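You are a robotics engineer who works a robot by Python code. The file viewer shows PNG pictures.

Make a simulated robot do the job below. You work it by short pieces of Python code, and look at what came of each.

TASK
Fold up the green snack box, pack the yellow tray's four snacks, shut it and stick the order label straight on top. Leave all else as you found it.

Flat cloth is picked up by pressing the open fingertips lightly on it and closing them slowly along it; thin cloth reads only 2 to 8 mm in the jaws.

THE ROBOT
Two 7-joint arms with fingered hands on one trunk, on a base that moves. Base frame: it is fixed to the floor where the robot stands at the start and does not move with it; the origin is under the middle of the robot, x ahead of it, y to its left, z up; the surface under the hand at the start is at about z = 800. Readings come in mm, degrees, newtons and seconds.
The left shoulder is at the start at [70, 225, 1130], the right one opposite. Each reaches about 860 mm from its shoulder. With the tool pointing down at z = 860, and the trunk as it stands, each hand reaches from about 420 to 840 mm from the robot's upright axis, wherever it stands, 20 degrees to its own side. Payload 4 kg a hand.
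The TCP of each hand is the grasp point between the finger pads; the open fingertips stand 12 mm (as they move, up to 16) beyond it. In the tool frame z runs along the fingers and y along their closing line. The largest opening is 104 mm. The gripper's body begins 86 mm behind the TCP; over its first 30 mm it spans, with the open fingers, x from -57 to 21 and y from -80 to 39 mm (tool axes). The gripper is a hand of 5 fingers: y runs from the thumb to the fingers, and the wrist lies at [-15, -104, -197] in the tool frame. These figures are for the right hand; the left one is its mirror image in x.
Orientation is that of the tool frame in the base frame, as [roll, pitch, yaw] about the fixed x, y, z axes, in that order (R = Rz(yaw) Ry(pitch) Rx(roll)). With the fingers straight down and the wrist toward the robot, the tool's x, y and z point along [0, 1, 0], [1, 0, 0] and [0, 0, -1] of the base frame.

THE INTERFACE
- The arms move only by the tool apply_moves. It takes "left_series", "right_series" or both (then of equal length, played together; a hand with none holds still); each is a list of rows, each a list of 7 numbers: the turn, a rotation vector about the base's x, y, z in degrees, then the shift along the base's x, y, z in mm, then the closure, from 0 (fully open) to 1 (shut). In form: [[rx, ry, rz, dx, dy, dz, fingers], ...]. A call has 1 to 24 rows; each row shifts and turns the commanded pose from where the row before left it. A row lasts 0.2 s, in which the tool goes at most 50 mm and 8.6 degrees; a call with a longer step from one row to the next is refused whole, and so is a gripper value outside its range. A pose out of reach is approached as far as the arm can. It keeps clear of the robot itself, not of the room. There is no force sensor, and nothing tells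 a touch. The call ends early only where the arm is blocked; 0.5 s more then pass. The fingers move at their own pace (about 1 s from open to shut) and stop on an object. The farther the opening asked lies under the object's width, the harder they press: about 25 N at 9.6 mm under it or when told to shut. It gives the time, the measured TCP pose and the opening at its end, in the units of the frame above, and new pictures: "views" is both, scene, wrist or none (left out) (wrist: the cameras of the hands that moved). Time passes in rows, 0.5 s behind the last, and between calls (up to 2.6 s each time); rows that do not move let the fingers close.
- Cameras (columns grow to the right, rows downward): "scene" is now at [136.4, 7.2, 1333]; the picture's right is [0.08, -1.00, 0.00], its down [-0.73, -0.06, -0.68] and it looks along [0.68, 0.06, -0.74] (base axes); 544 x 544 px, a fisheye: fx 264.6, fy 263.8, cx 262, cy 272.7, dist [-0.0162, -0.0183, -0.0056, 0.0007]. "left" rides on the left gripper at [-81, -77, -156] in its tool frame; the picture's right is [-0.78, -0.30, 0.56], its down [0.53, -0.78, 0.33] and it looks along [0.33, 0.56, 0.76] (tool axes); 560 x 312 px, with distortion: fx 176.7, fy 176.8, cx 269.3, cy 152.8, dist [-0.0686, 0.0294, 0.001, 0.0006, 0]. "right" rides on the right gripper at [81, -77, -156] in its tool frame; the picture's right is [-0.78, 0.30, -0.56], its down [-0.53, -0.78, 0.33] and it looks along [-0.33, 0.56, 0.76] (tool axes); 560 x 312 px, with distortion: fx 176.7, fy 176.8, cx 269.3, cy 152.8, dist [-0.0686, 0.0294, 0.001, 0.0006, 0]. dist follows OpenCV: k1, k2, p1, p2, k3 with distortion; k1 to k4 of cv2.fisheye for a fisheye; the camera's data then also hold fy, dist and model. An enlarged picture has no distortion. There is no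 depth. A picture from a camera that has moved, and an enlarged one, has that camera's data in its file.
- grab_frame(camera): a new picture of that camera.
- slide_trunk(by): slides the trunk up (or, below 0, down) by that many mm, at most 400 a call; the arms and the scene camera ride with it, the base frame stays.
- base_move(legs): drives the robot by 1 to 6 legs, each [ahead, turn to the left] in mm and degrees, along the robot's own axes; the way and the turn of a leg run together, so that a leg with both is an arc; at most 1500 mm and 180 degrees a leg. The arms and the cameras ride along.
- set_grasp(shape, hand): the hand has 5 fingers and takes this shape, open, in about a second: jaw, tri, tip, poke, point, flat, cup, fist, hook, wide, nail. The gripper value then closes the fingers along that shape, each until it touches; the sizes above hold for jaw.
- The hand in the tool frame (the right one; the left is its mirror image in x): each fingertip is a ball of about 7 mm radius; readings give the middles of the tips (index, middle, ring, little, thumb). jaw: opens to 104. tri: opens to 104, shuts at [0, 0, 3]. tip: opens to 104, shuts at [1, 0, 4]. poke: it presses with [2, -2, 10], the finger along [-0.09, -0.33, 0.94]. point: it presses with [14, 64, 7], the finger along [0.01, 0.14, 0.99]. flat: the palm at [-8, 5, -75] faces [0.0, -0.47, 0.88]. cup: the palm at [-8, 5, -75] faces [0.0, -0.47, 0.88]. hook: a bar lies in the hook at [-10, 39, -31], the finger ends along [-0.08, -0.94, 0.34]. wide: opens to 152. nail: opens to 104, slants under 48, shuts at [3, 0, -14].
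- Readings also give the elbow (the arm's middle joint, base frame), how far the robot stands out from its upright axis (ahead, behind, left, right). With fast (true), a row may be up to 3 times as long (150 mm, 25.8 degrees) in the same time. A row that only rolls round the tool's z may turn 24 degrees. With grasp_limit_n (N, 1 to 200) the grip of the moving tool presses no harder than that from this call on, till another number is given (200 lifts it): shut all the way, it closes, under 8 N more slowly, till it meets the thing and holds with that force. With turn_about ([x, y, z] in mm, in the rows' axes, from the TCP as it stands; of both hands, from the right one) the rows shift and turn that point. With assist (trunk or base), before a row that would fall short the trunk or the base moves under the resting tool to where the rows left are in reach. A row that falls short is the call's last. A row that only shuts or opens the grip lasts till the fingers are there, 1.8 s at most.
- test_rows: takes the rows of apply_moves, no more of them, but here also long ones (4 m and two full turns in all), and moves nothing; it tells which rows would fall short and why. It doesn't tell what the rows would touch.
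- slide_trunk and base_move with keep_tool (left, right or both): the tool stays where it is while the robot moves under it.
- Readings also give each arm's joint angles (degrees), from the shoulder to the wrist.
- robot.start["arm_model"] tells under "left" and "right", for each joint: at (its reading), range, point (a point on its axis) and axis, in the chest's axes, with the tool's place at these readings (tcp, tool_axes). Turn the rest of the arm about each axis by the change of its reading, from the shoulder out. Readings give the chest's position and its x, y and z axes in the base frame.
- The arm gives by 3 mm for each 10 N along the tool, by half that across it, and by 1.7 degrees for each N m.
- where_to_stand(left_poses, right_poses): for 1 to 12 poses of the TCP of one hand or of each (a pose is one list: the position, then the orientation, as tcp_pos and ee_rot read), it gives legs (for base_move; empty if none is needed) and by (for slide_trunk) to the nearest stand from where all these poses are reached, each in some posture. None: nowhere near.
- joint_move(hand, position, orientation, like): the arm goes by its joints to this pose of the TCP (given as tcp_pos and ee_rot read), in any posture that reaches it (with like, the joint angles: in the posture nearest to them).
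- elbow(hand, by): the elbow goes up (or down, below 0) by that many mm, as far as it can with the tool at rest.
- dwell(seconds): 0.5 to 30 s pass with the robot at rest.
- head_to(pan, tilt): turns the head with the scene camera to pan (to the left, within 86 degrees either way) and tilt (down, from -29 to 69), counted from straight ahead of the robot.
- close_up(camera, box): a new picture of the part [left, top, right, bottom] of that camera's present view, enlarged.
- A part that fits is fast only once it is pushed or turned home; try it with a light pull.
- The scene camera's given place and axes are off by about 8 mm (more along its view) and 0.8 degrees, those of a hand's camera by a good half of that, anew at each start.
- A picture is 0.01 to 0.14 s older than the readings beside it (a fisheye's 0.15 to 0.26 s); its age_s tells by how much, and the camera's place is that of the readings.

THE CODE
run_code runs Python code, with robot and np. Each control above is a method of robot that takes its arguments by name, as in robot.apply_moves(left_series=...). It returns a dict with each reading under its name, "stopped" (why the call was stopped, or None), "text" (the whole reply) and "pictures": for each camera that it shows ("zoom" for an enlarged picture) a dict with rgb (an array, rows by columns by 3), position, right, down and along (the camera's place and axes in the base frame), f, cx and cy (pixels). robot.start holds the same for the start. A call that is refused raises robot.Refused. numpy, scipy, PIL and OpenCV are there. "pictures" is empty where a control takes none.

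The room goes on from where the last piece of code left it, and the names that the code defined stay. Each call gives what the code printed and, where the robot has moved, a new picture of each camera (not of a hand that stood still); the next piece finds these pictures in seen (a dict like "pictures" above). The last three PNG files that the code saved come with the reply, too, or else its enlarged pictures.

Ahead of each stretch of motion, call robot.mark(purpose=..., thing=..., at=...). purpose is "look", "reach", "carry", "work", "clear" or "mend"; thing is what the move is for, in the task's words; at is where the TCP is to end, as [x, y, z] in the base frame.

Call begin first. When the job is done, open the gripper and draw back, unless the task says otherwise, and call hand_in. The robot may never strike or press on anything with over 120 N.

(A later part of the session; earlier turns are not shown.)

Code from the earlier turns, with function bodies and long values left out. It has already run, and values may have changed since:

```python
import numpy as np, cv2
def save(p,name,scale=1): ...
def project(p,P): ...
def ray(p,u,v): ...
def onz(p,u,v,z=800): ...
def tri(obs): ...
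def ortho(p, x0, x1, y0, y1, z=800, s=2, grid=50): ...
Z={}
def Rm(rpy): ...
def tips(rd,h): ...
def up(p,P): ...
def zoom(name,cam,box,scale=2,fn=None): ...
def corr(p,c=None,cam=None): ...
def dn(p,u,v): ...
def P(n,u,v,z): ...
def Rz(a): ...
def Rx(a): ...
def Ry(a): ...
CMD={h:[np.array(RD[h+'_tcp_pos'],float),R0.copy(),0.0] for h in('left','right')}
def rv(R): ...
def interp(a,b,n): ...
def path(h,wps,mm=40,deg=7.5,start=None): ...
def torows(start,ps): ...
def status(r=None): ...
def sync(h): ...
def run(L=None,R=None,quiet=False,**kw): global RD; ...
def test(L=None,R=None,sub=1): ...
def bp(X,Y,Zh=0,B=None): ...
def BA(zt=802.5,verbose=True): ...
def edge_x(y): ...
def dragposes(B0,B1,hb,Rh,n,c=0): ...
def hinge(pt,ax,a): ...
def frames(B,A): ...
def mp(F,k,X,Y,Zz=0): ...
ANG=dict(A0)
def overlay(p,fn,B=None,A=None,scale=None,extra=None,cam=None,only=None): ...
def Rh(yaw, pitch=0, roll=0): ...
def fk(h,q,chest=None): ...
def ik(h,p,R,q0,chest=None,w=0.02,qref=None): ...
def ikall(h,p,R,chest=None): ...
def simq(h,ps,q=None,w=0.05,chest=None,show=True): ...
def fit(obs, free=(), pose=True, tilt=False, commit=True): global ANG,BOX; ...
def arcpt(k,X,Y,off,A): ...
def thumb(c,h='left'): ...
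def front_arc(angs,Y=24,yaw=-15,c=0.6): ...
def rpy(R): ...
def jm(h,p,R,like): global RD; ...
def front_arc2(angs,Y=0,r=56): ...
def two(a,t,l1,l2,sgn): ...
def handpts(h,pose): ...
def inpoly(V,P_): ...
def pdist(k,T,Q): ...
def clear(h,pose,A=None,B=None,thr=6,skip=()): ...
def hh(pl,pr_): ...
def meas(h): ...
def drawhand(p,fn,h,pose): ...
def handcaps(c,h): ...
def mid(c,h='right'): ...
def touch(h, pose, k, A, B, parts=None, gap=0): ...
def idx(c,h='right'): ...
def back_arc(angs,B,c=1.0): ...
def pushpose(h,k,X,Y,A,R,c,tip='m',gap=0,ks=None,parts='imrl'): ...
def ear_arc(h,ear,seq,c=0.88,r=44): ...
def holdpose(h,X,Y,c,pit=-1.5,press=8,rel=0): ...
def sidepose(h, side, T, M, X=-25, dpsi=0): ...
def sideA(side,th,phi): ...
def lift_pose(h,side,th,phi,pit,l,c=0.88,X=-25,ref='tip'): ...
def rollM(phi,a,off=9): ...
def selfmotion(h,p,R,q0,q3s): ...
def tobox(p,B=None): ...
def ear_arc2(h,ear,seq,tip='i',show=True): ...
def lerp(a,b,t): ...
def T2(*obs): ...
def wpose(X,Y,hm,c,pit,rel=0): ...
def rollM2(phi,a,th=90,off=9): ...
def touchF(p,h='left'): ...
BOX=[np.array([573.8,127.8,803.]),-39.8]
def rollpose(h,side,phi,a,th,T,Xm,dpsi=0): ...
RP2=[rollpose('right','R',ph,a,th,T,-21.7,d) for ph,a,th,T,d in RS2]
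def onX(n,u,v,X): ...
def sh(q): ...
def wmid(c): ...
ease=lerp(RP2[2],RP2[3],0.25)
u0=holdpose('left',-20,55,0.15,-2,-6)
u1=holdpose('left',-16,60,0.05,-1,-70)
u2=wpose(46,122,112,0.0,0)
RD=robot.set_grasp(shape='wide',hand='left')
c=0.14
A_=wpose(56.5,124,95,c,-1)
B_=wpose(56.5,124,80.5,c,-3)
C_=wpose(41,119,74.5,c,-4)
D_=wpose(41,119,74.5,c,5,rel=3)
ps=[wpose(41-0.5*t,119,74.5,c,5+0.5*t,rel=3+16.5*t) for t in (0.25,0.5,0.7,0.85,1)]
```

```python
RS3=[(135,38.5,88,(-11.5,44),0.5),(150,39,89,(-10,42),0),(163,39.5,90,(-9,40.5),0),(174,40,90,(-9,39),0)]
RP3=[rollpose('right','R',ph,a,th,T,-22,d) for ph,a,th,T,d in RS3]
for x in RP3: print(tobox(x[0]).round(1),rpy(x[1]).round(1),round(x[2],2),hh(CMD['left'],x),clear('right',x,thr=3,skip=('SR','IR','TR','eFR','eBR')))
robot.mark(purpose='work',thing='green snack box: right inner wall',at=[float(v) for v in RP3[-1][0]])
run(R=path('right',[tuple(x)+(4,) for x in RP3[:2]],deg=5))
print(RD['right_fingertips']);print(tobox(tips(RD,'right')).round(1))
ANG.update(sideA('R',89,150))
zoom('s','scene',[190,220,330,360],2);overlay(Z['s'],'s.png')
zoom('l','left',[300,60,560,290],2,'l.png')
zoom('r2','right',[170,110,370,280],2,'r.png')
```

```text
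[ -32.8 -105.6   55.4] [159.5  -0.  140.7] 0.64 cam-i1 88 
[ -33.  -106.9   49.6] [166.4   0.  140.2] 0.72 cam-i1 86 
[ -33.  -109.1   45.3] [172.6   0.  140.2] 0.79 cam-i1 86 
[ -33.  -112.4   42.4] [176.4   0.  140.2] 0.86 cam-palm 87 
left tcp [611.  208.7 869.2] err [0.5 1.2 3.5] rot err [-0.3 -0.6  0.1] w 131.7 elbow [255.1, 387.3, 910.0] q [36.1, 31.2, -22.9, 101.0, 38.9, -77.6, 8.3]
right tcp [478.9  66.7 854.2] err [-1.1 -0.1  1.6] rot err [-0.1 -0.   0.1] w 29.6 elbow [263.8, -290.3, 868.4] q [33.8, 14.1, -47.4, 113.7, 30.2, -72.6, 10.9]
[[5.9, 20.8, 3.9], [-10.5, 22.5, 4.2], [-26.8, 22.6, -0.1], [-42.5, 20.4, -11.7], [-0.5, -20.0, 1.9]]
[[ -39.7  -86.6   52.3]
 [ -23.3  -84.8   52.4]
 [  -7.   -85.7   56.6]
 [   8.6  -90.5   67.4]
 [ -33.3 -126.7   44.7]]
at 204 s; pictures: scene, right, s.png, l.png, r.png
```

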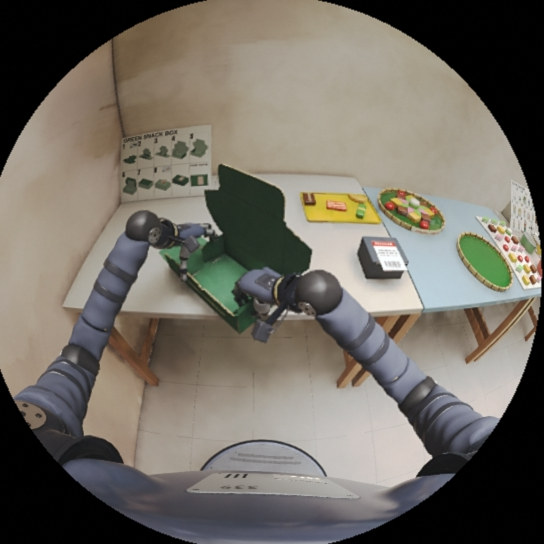

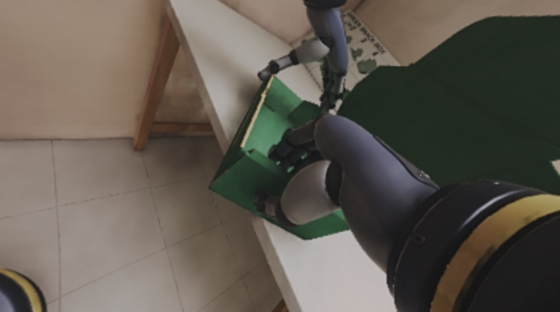

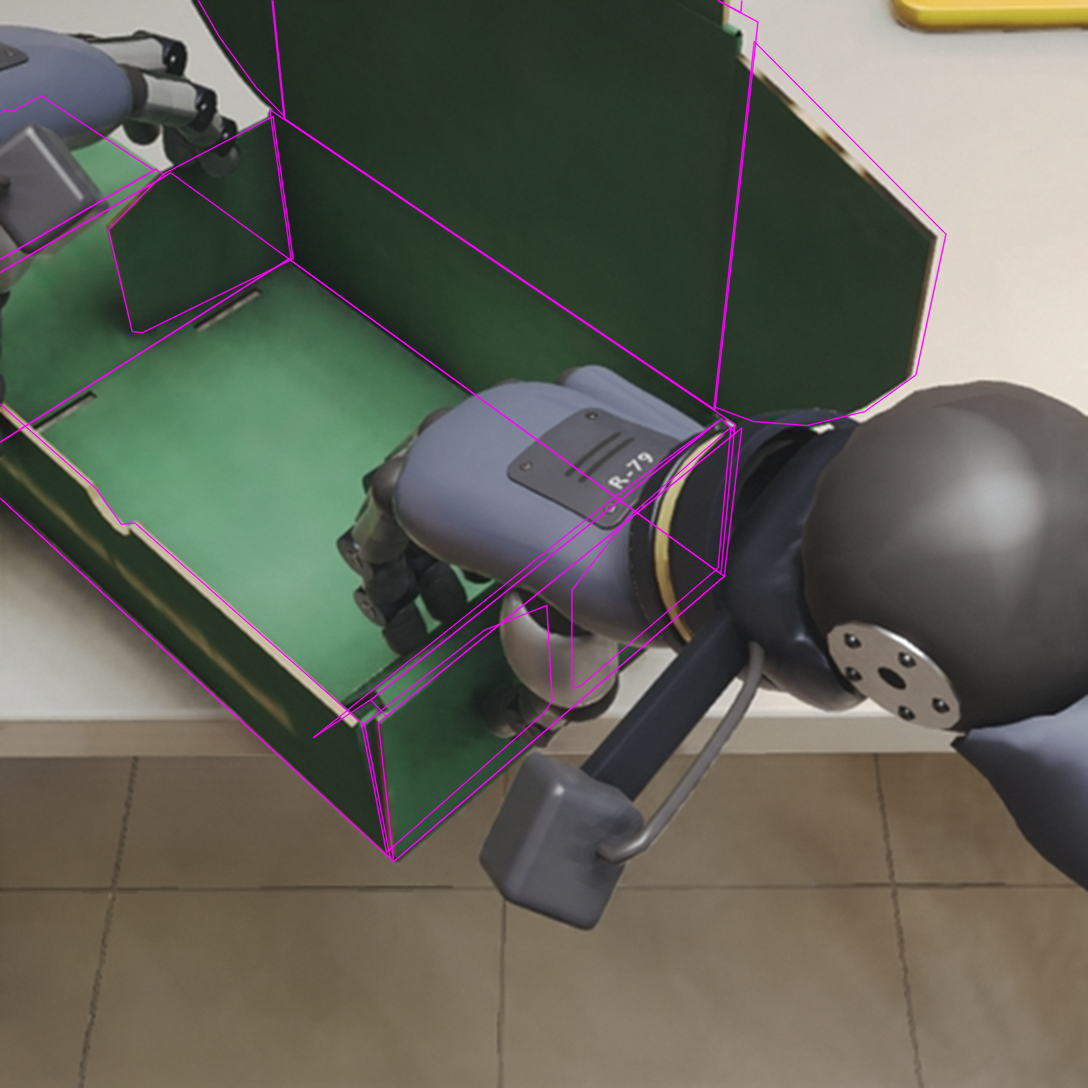

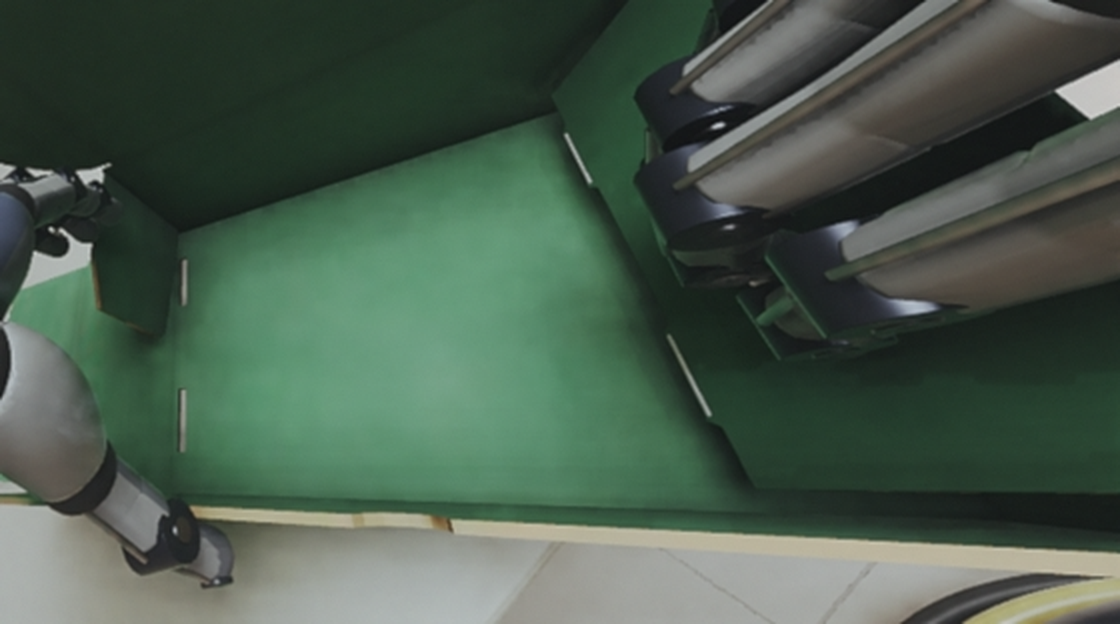

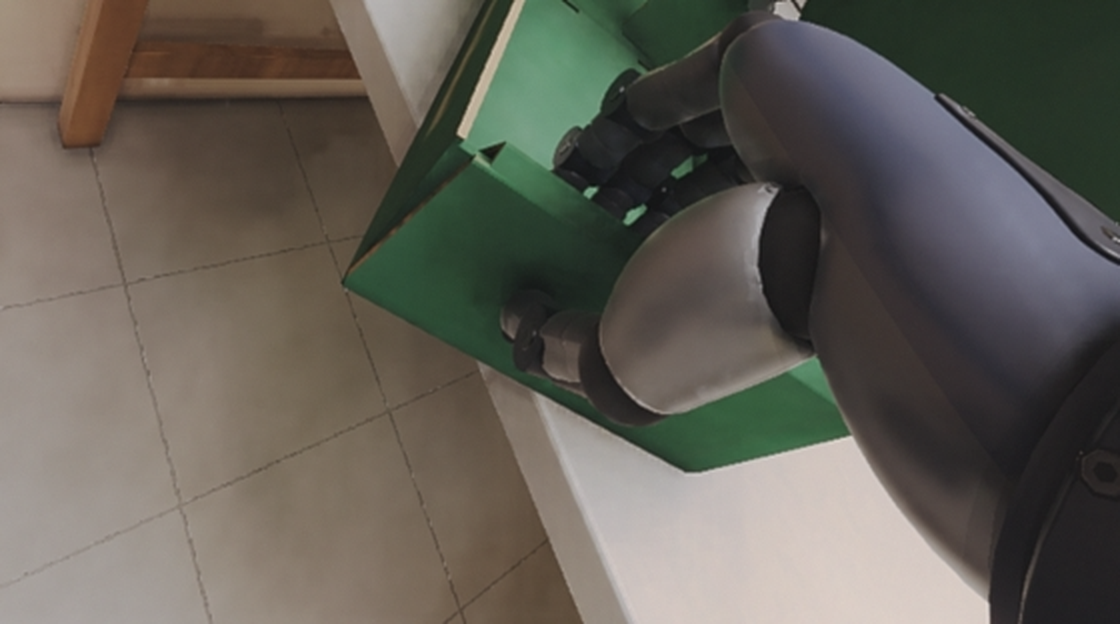

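```python
fin=rollpose('right','R',180,40,90,(-9,38.5),-22,0);print(tobox(fin[0]).round(1),rpy(fin[1]).round(1),fin[2])
fin[0]=fin[0]+[0,0,0.5];fin[2]=0.96
run(R=path('right',[tuple(x)+(3,) for x in RP3[2:]]+[tuple(fin)+(2,)],deg=5))
print(RD['right_fingertips']);print(tobox(tips(RD,'right')).round(1));print(RD['text'][:200])
ANG.update(sideA('R',90,180))
zoom('s','scene',[190,220,330,360],2);overlay(Z['s'],'s.png')
zoom('l','left',[380,80,500,240],2,'l.png')
zoom('r2','right',[170,110,370,280],2,'r.png')
```

```text
[ -33.  -114.4   41.4] [178.1   0.  140.2] 0.8993212057844666
left tcp [611.2 208.3 868.7] err [0.7 0.8 3. ] rot err [-0.4 -0.6  0. ] w 131.6 elbow [255.1, 387.3, 910.0] q [36.1, 31.1, -23.0, 101.0, 38.9, -77.6, 8.3]
right tcp [475.2  61.9 847.4] err [-0.   0.8  2.5] rot err [ 0.3 -0.2  0.1] w 14.3 elbow [291.2, -280.2, 890.2] q [40.7, 11.7, -50.5, 108.9, 34.7, -83.4, 13.5]
[[6.4, 11.5, 3.2], [-10.9, 12.6, 2.8], [-27.1, 13.6, -1.3], [-43.5, 13.6, -12.7], [1.3, -6.8, -0.7]]
[[ -40.  -102.1   41.6]
 [ -22.7 -101.    42.1]
 [  -6.5 -100.2   46.2]
 [   9.9 -100.6   57.6]
 [ -34.9 -120.6   44.8]]
t: 205.5
left_tcp_pos: [611.2, 208.3, 868.7]
left_ee_rot: [173.8, 0.2, 69.7]
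left_grip_width: 131.6
left_shape: wide
left_fingertips: [[-6.2, 72.8, -6.2], [10.2, 72.7, -4.8], [27.1, 73.3, -8.4], [42.8
at 206 s; pictures: scene, right, s.png, l.png, r.png
```

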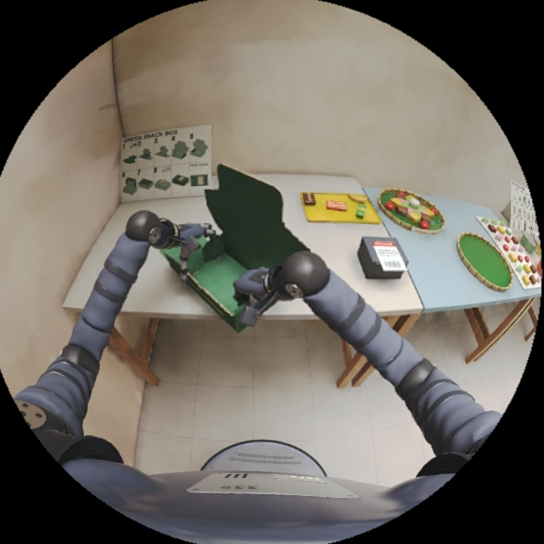

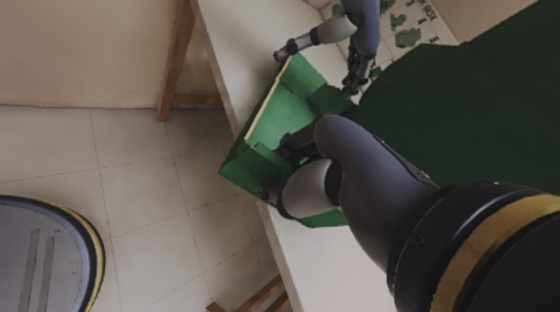

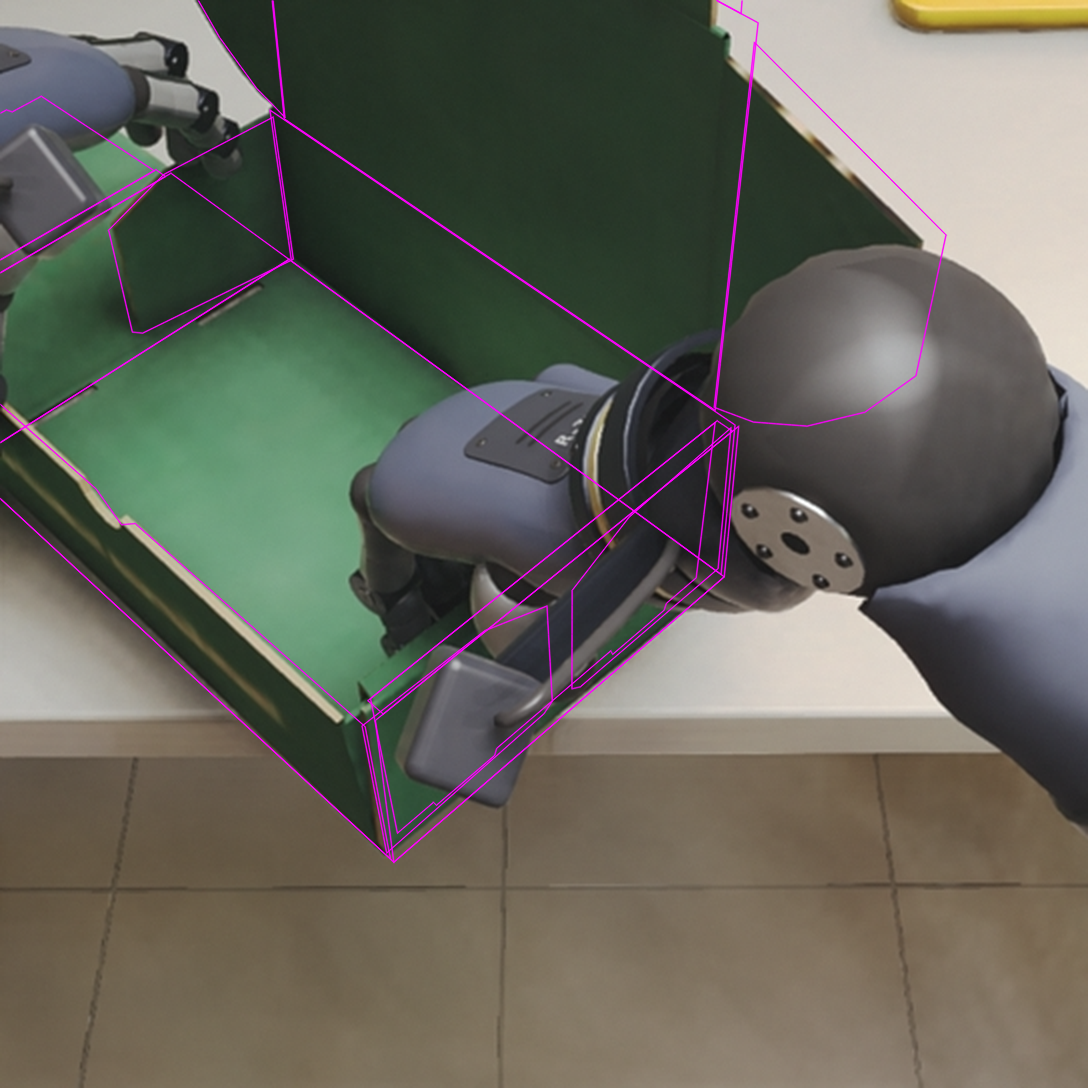

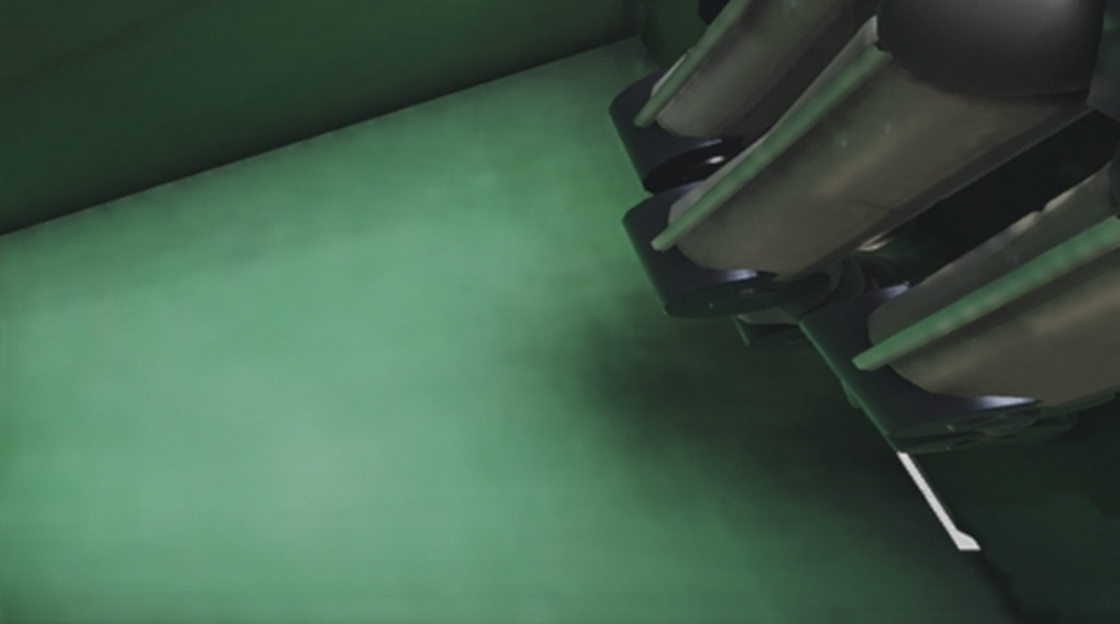

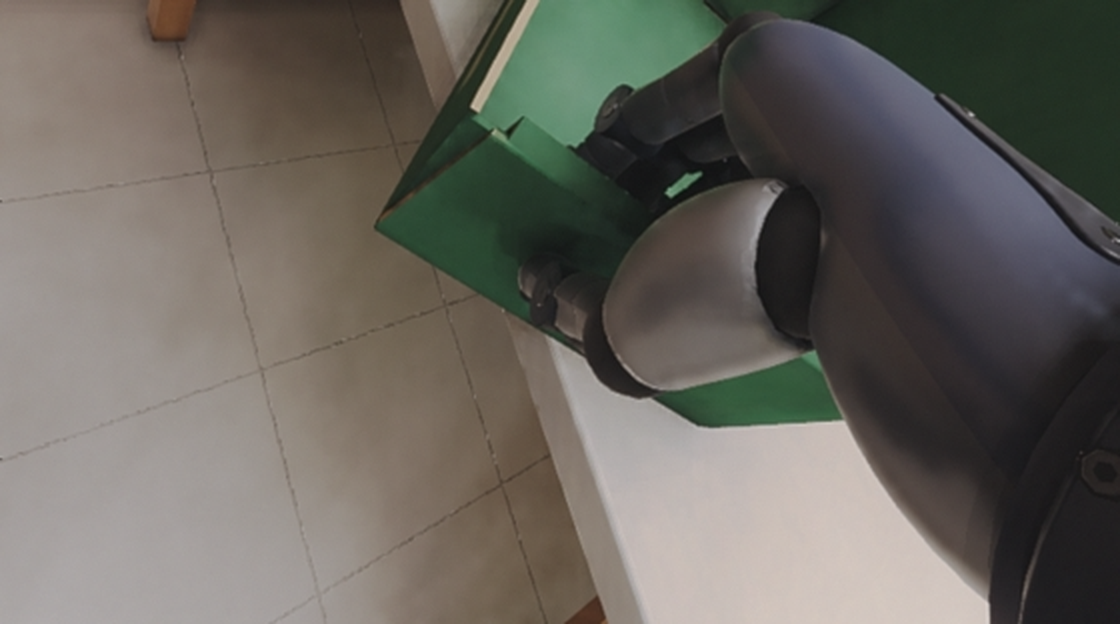

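```python
print(RD['text'][-700:]);print([k for k in RD.keys()])
zoom('l3','left',[462,185,532,235],2,'l.png')
zoom('r3','right',[200,125,260,175],2,'r.png')
zoom('s3','scene',[222,298,262,338],2,'s.png')
```

```text
t_elbow: [255.1, 387.3, 910.0]
right_tcp_pos: [475.2, 61.9, 847.4]
right_ee_rot: [177.8, 0.0, 140.3]
right_grip_width: 14.3
right_shape: jaw
right_fingertips: [[6.4, 11.5, 3.2], [-10.9, 12.6, 2.8], [-27.1, 13.6, -1.3], [-43.5, 13.6, -12.7], [1.3, -6.8, -0.7]]
right_joint angles: [40.7, 11.7, -50.5, 108.9, 34.7, -83.4, 13.5]
right_elbow: [291.2, -280.2, 890.2]
right joints allow a turn about the tool's z of: [60.0, -190.0]
trunk travel left (down, up): [-625.0, 315.0]
robot x, y, heading: [-3.0, -1.6, 0.2]
stands out: [699.0, 270.0, 466.0, 346.0]
chest position: [-0.3, 0.8, 1131.3]
chest axes: [[1.0, 0.0001, 0.0004], [-0.0001, 1.0, -0.0001], [-0.0004, 0.0001, 1.0]]
head pan, tilt: [4.7, 47.3]
['stopped', 'text', 't', 'left_tcp_pos', 'left_ee_rot', 'left_grip_width', 'left_shape', 'left_fingertips', 'left_joint angles', 'left_elbow', 'right_tcp_pos', 'right_ee_rot', 'right_grip_width', 'right_shape', 'right_fingertips', 'right_joint angles', 'right_elbow', "right joints allow a turn about the tool's z of", 'trunk travel left (down, up)', 'robot x, y, heading', 'stands out', 'chest position', 'chest axes', 'head pan, tilt', 'pictures']
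at 206 s; pictures: l.png, r.png, s.png
```

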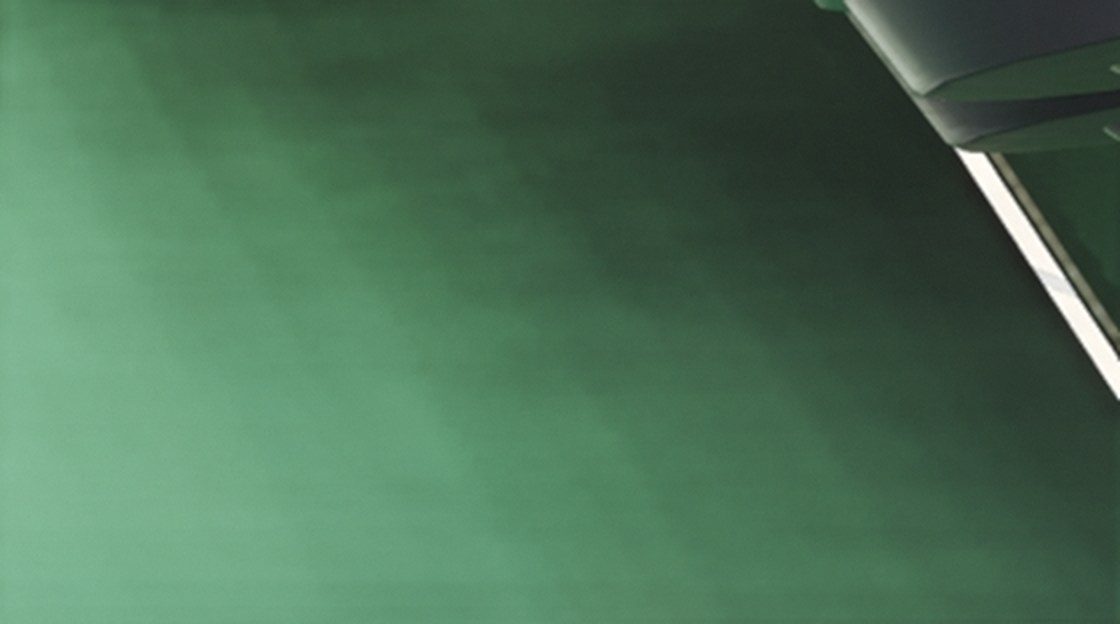

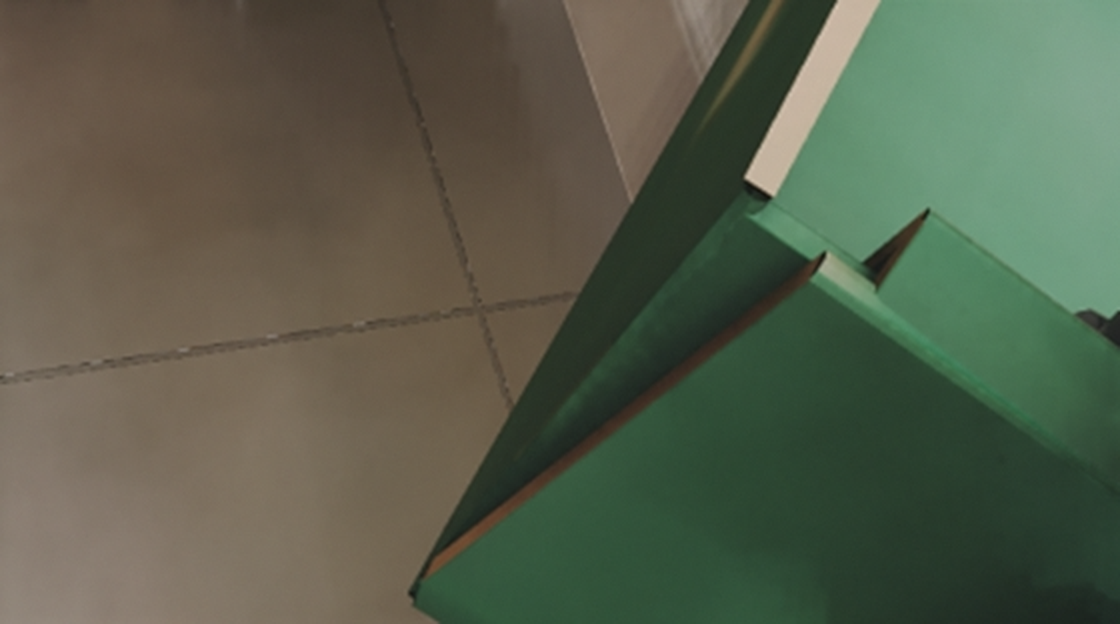

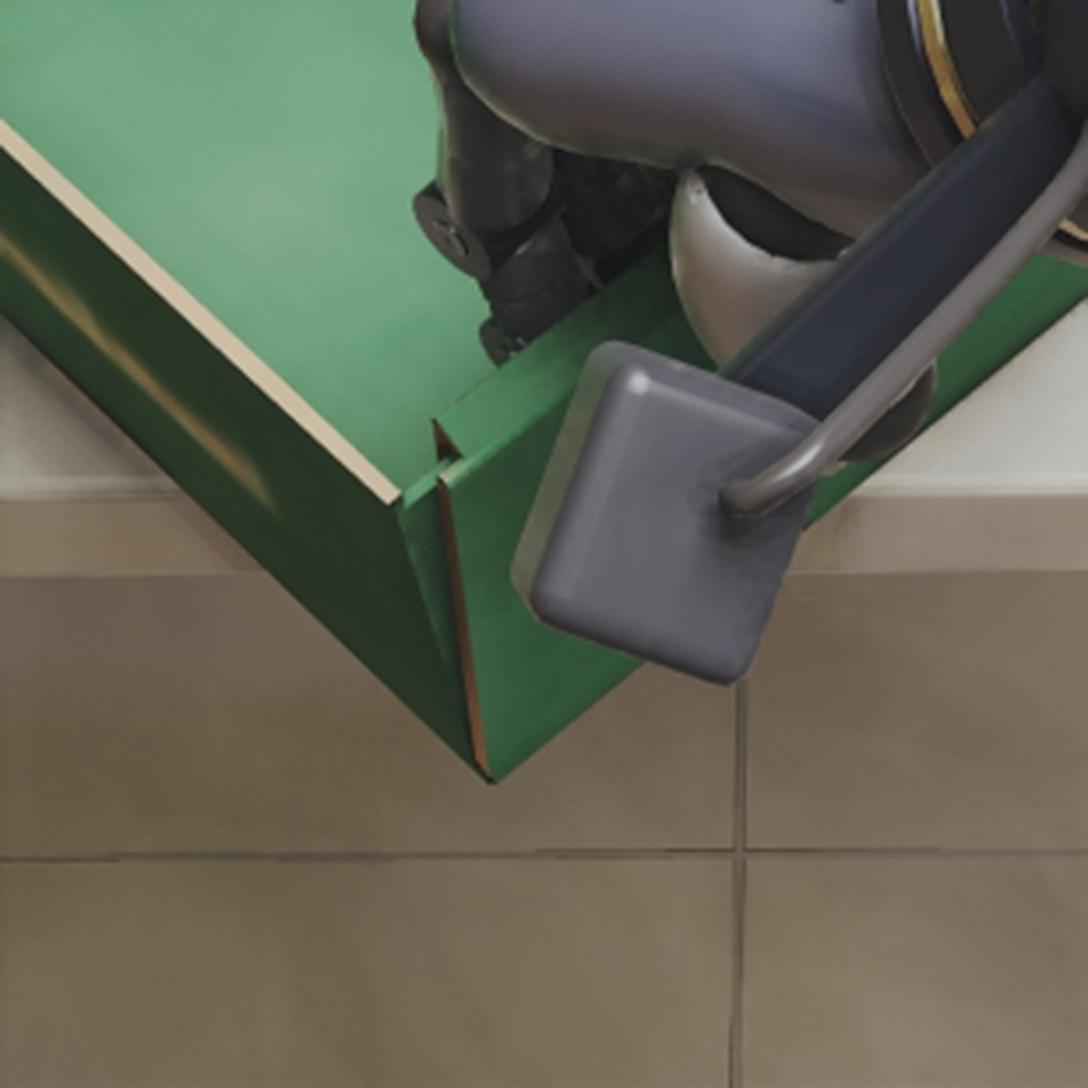

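```python
zoom('l3','left',[445,190,495,228],2,'l.png')
for n,pts in dict(r3=[(878,288,-74),(930,211,-74),(820,270,-78),(418,600,-78)],s3=[(460,455,-74),(437,421,-74),(445,483,-78),(492,782,-78)]).items():
    print(n,[tuple(sh(onX(n,u,v,X))) for u,v,X in pts])
for nm,o in dict(c1=(('r3',878,288),('s3',460,455)),c2=(('r3',930,211),('s3',437,421)),top=(('r3',820,268),('s3',445,483)),bot=(('r3',416,600),('s3',492,782)),F=(('r3',760,192),('s3',395,500))).items():
    X,e=T2(*o);print(nm,tobox(X).round(1),e)
```

```text
r3 [(np.float64(4.6), np.float64(80.4)), (np.float64(9.7), np.float64(83.9)), (np.float64(3.5), np.float64(79.9)), (np.float64(0.2), np.float64(10.3))]
s3 [(np.float64(6.0), np.float64(78.0)), (np.float64(10.2), np.float64(81.7)), (np.float64(4.6), np.float64(77.0)), (np.float64(3.1), np.float64(0.9))]
c1 [ -73.5 -111.1   77.7] [0.4, 0.4]
c2 [ -74.9 -109.1   85.1] [0.5, 0.5]
top [ -78.2 -113.6   78.9] [0.5, 0.5]
bot [ -74.4 -108.9   -9.7] [0.3, 0.3]
F [ -83.4 -108.9   75.8] [0.6, 0.6]
at 206 s; pictures: l.png
```

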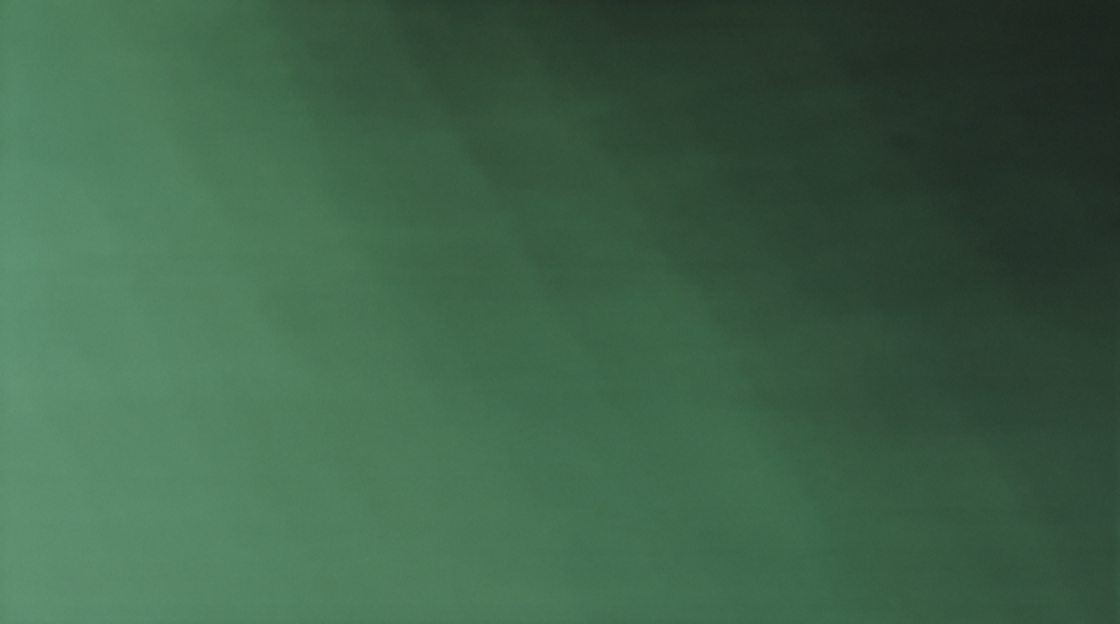

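```python
p0=CMD['right'][0].copy();Rb=Rz(BOX[1])
tgt=p0+Rb@[0,-1.5,-9]
robot.mark(purpose='work',thing='green snack box: press the right tabs into their slots',at=[float(v) for v in tgt])
run(R=path('right',[(tgt,Rh(BOX[1]+90,-1),0.95,2.5)]))
print(RD['right_fingertips']);print(tobox(tips(RD,'right')).round(1))
zoom('l3','left',[505,185,560,240],2,'l.png')
zoom('r3','right',[200,125,260,175],2,'r.png')
zoom('s3','scene',[222,298,262,338],2,'s.png')
```

```text
left tcp [610.7 208.3 869. ] err [0.2 0.8 3.3] rot err [-0.4 -0.6 -0.1] w 131.7 elbow [255.1, 387.3, 910.0] q [36.1, 31.1, -23.0, 100.9, 39.0, -77.6, 8.2]
right tcp [474.9  63.  845.8] err [0.6 3.1 9.9] rot err [ 0.7 -0.9  0.2] w 11.3 elbow [297.7, -269.5, 897.6] q [41.9, 10.8, -51.0, 107.3, 35.5, -85.2, 13.4]
[[6.0, 10.8, 2.7], [-9.5, 11.2, 3.5], [-27.0, 12.6, -1.5], [-42.9, 10.5, -12.4], [-0.9, -7.7, 1.1]]
[[ -40.5 -102.3   40.1]
 [ -25.  -101.9   39.4]
 [  -7.6 -100.4   44.4]
 [   8.3 -102.5   55.4]
 [ -33.6 -120.8   41.7]]
at 207 s; pictures: scene, l.png, r.png, s.png
```

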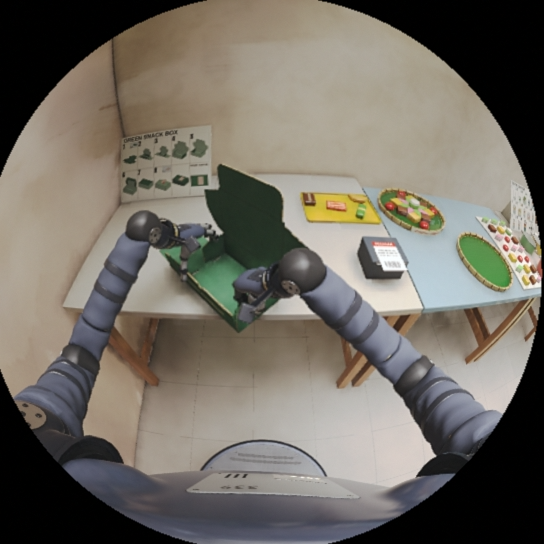

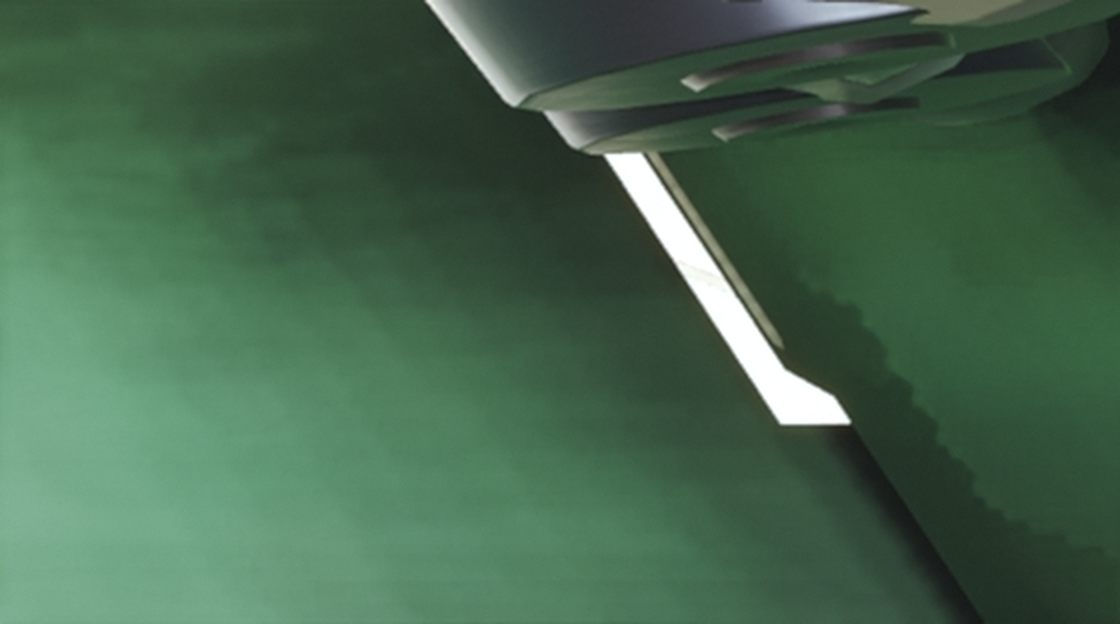

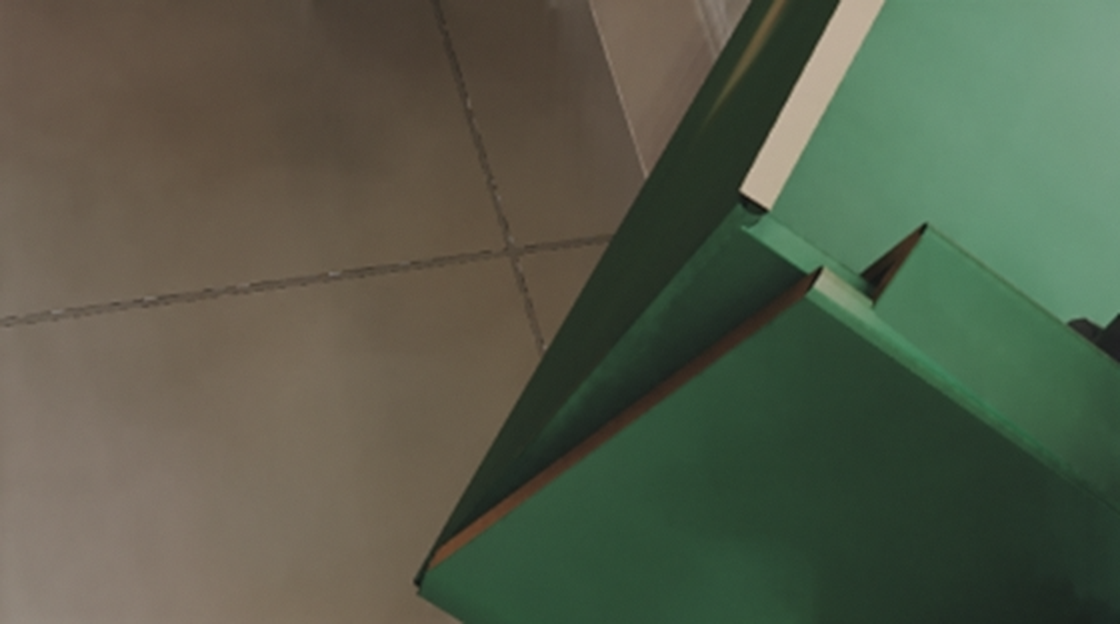

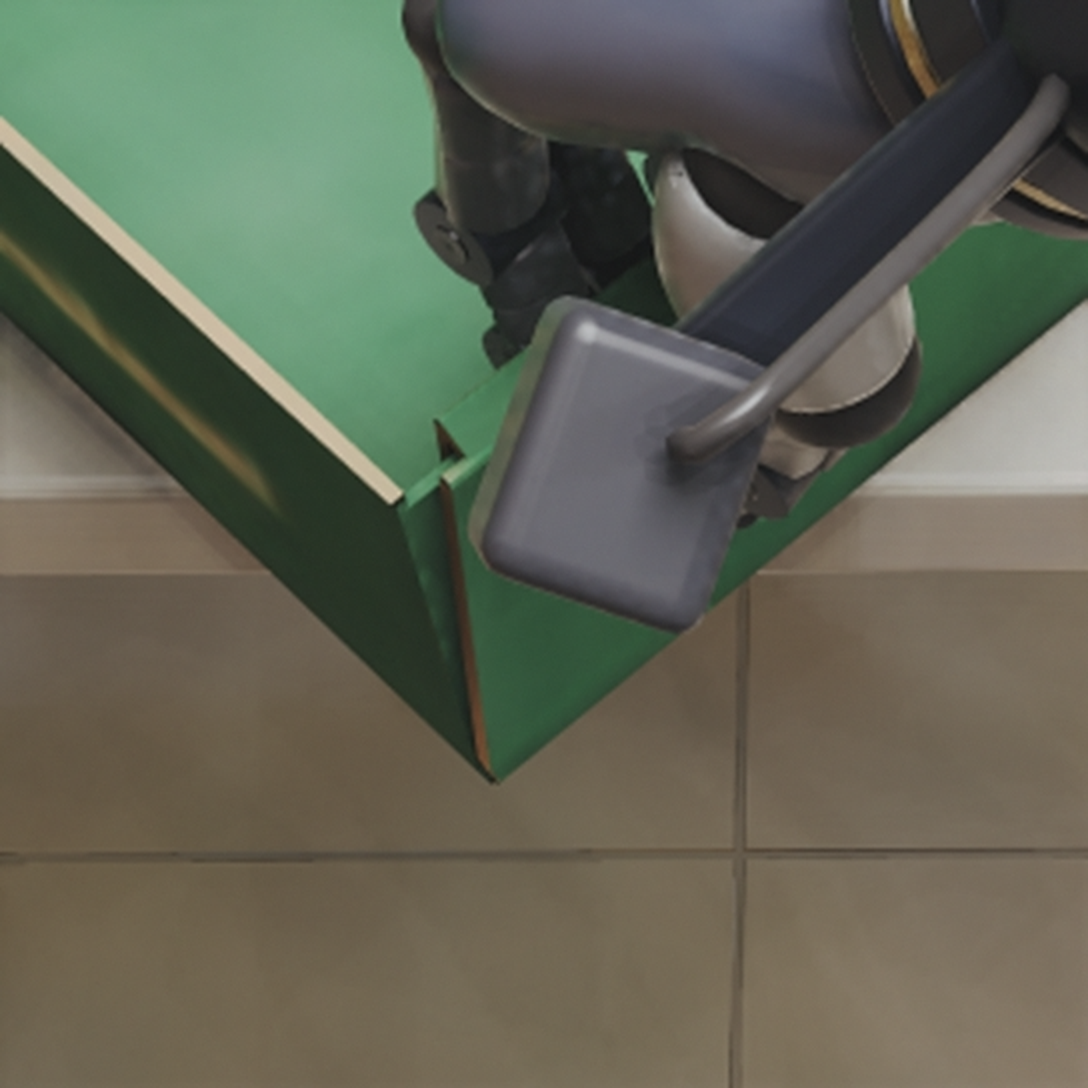

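```python
def boxray(n,u,v):
    p=corr(Z[n]);return tobox(p['position']),ray(p,*dn(p,u,v))@Rz(BOX[1])
def onH(n,u,v,h):
    o,d=boxray(n,u,v);return o+d*(h-o[2])/d[2]
print(boxray('l3',780,423))
for nm,(u,v) in dict(slot_in_end=(780,423),slot_in2=(606,155),slot_end_hid=(851,423),tab_corner=(785,368),tab_root=(835,397),wall_edge=(985,622),shadow=(955,622),stripe=(782,345)).items():
    print(nm,[onH('l3',u,v,h).round(1) for h in(0,5)])
zoom('l4','left',[480,80,530,125],2,'l.png')
```

```text
(array([-78.84817102, -24.06719807, 216.47496696]), array([ 0.10257099, -0.34199732, -0.9340862 ]))
slot_in_end [array([ -55.1, -103.3,    0. ]), array([ -55.6, -101.5,    5. ])]
slot_in2 [array([ -38.4, -103.7,    0. ]), array([ -39.3, -101.9,    5. ])]
slot_end_hid [array([ -55.2, -105.9,    0. ]), array([ -55.7, -104. ,    5. ])]
tab_corner [array([ -51.9, -104.9,    0. ]), array([ -52.5, -103.1,    5. ])]
tab_root [array([ -53.7, -106. ,    0. ]), array([ -54.3, -104.1,    5. ])]
wall_edge [array([ -66.2, -105.7,    0. ]), array([ -66.5, -103.8,    5. ])]
shadow [array([ -66.2, -104.7,    0. ]), array([ -66.5, -102.8,    5. ])]
stripe [array([ -50.6, -105.4,    0. ]), array([ -51.2, -103.5,    5. ])]
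at 207 s; pictures: l.png
```

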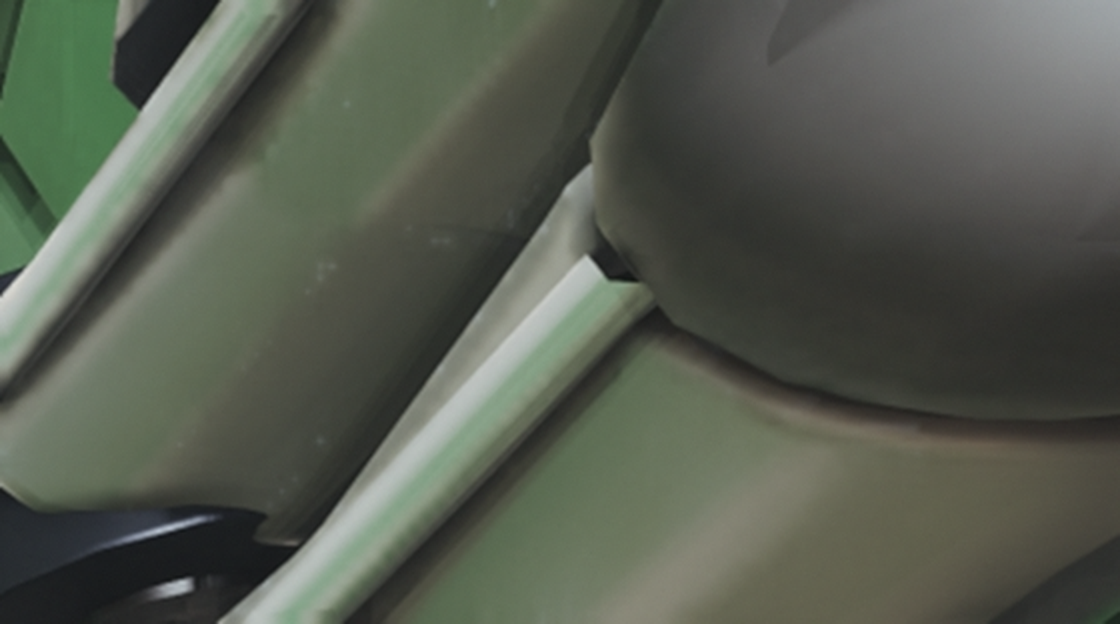

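```python
tgt=CMD['right'][0]+[0,0,-5]
run(R=path('right',[(tgt,None,0.96,1.7)]),grasp_limit_n=11)
print(RD['right_fingertips']);print(tobox(tips(RD,'right')).round(1))
zoom('l3','left',[505,185,560,240],2,'l.png')
zoom('r3','right',[200,115,270,175],2,'r.png')
zoom('s3','scene',[222,298,262,338],2,'s.png')
```

```text
left tcp [610.8 207.4 869. ] err [ 0.3 -0.1  3.3] rot err [-0.4 -0.6 -0.1] w 131.8 elbow [255.1, 387.3, 910.0] q [36.1, 31.1, -23.0, 101.0, 39.0, -77.6, 8.3]
right tcp [474.8  61.9 836.6] err [0.5 2.  5.7] rot err [ 0.3 -0.5  0.3] w 11.7 elbow [294.0, -272.1, 891.8] q [41.1, 11.2, -51.5, 107.0, 35.0, -84.5, 13.2]
[[6.0, 10.8, 2.7], [-11.1, 11.0, 2.9], [-27.0, 12.6, -1.5], [-41.4, 10.5, -12.1], [0.5, -7.4, 2.1]]
[[ -39.9 -103.3   30.8]
 [ -22.8 -103.    30.7]
 [  -6.9 -101.2   35.1]
 [   7.4 -103.2   45.8]
 [ -34.3 -121.4   31.5]]
at 208 s; pictures: scene, right, l.png, r.png, s.png
```

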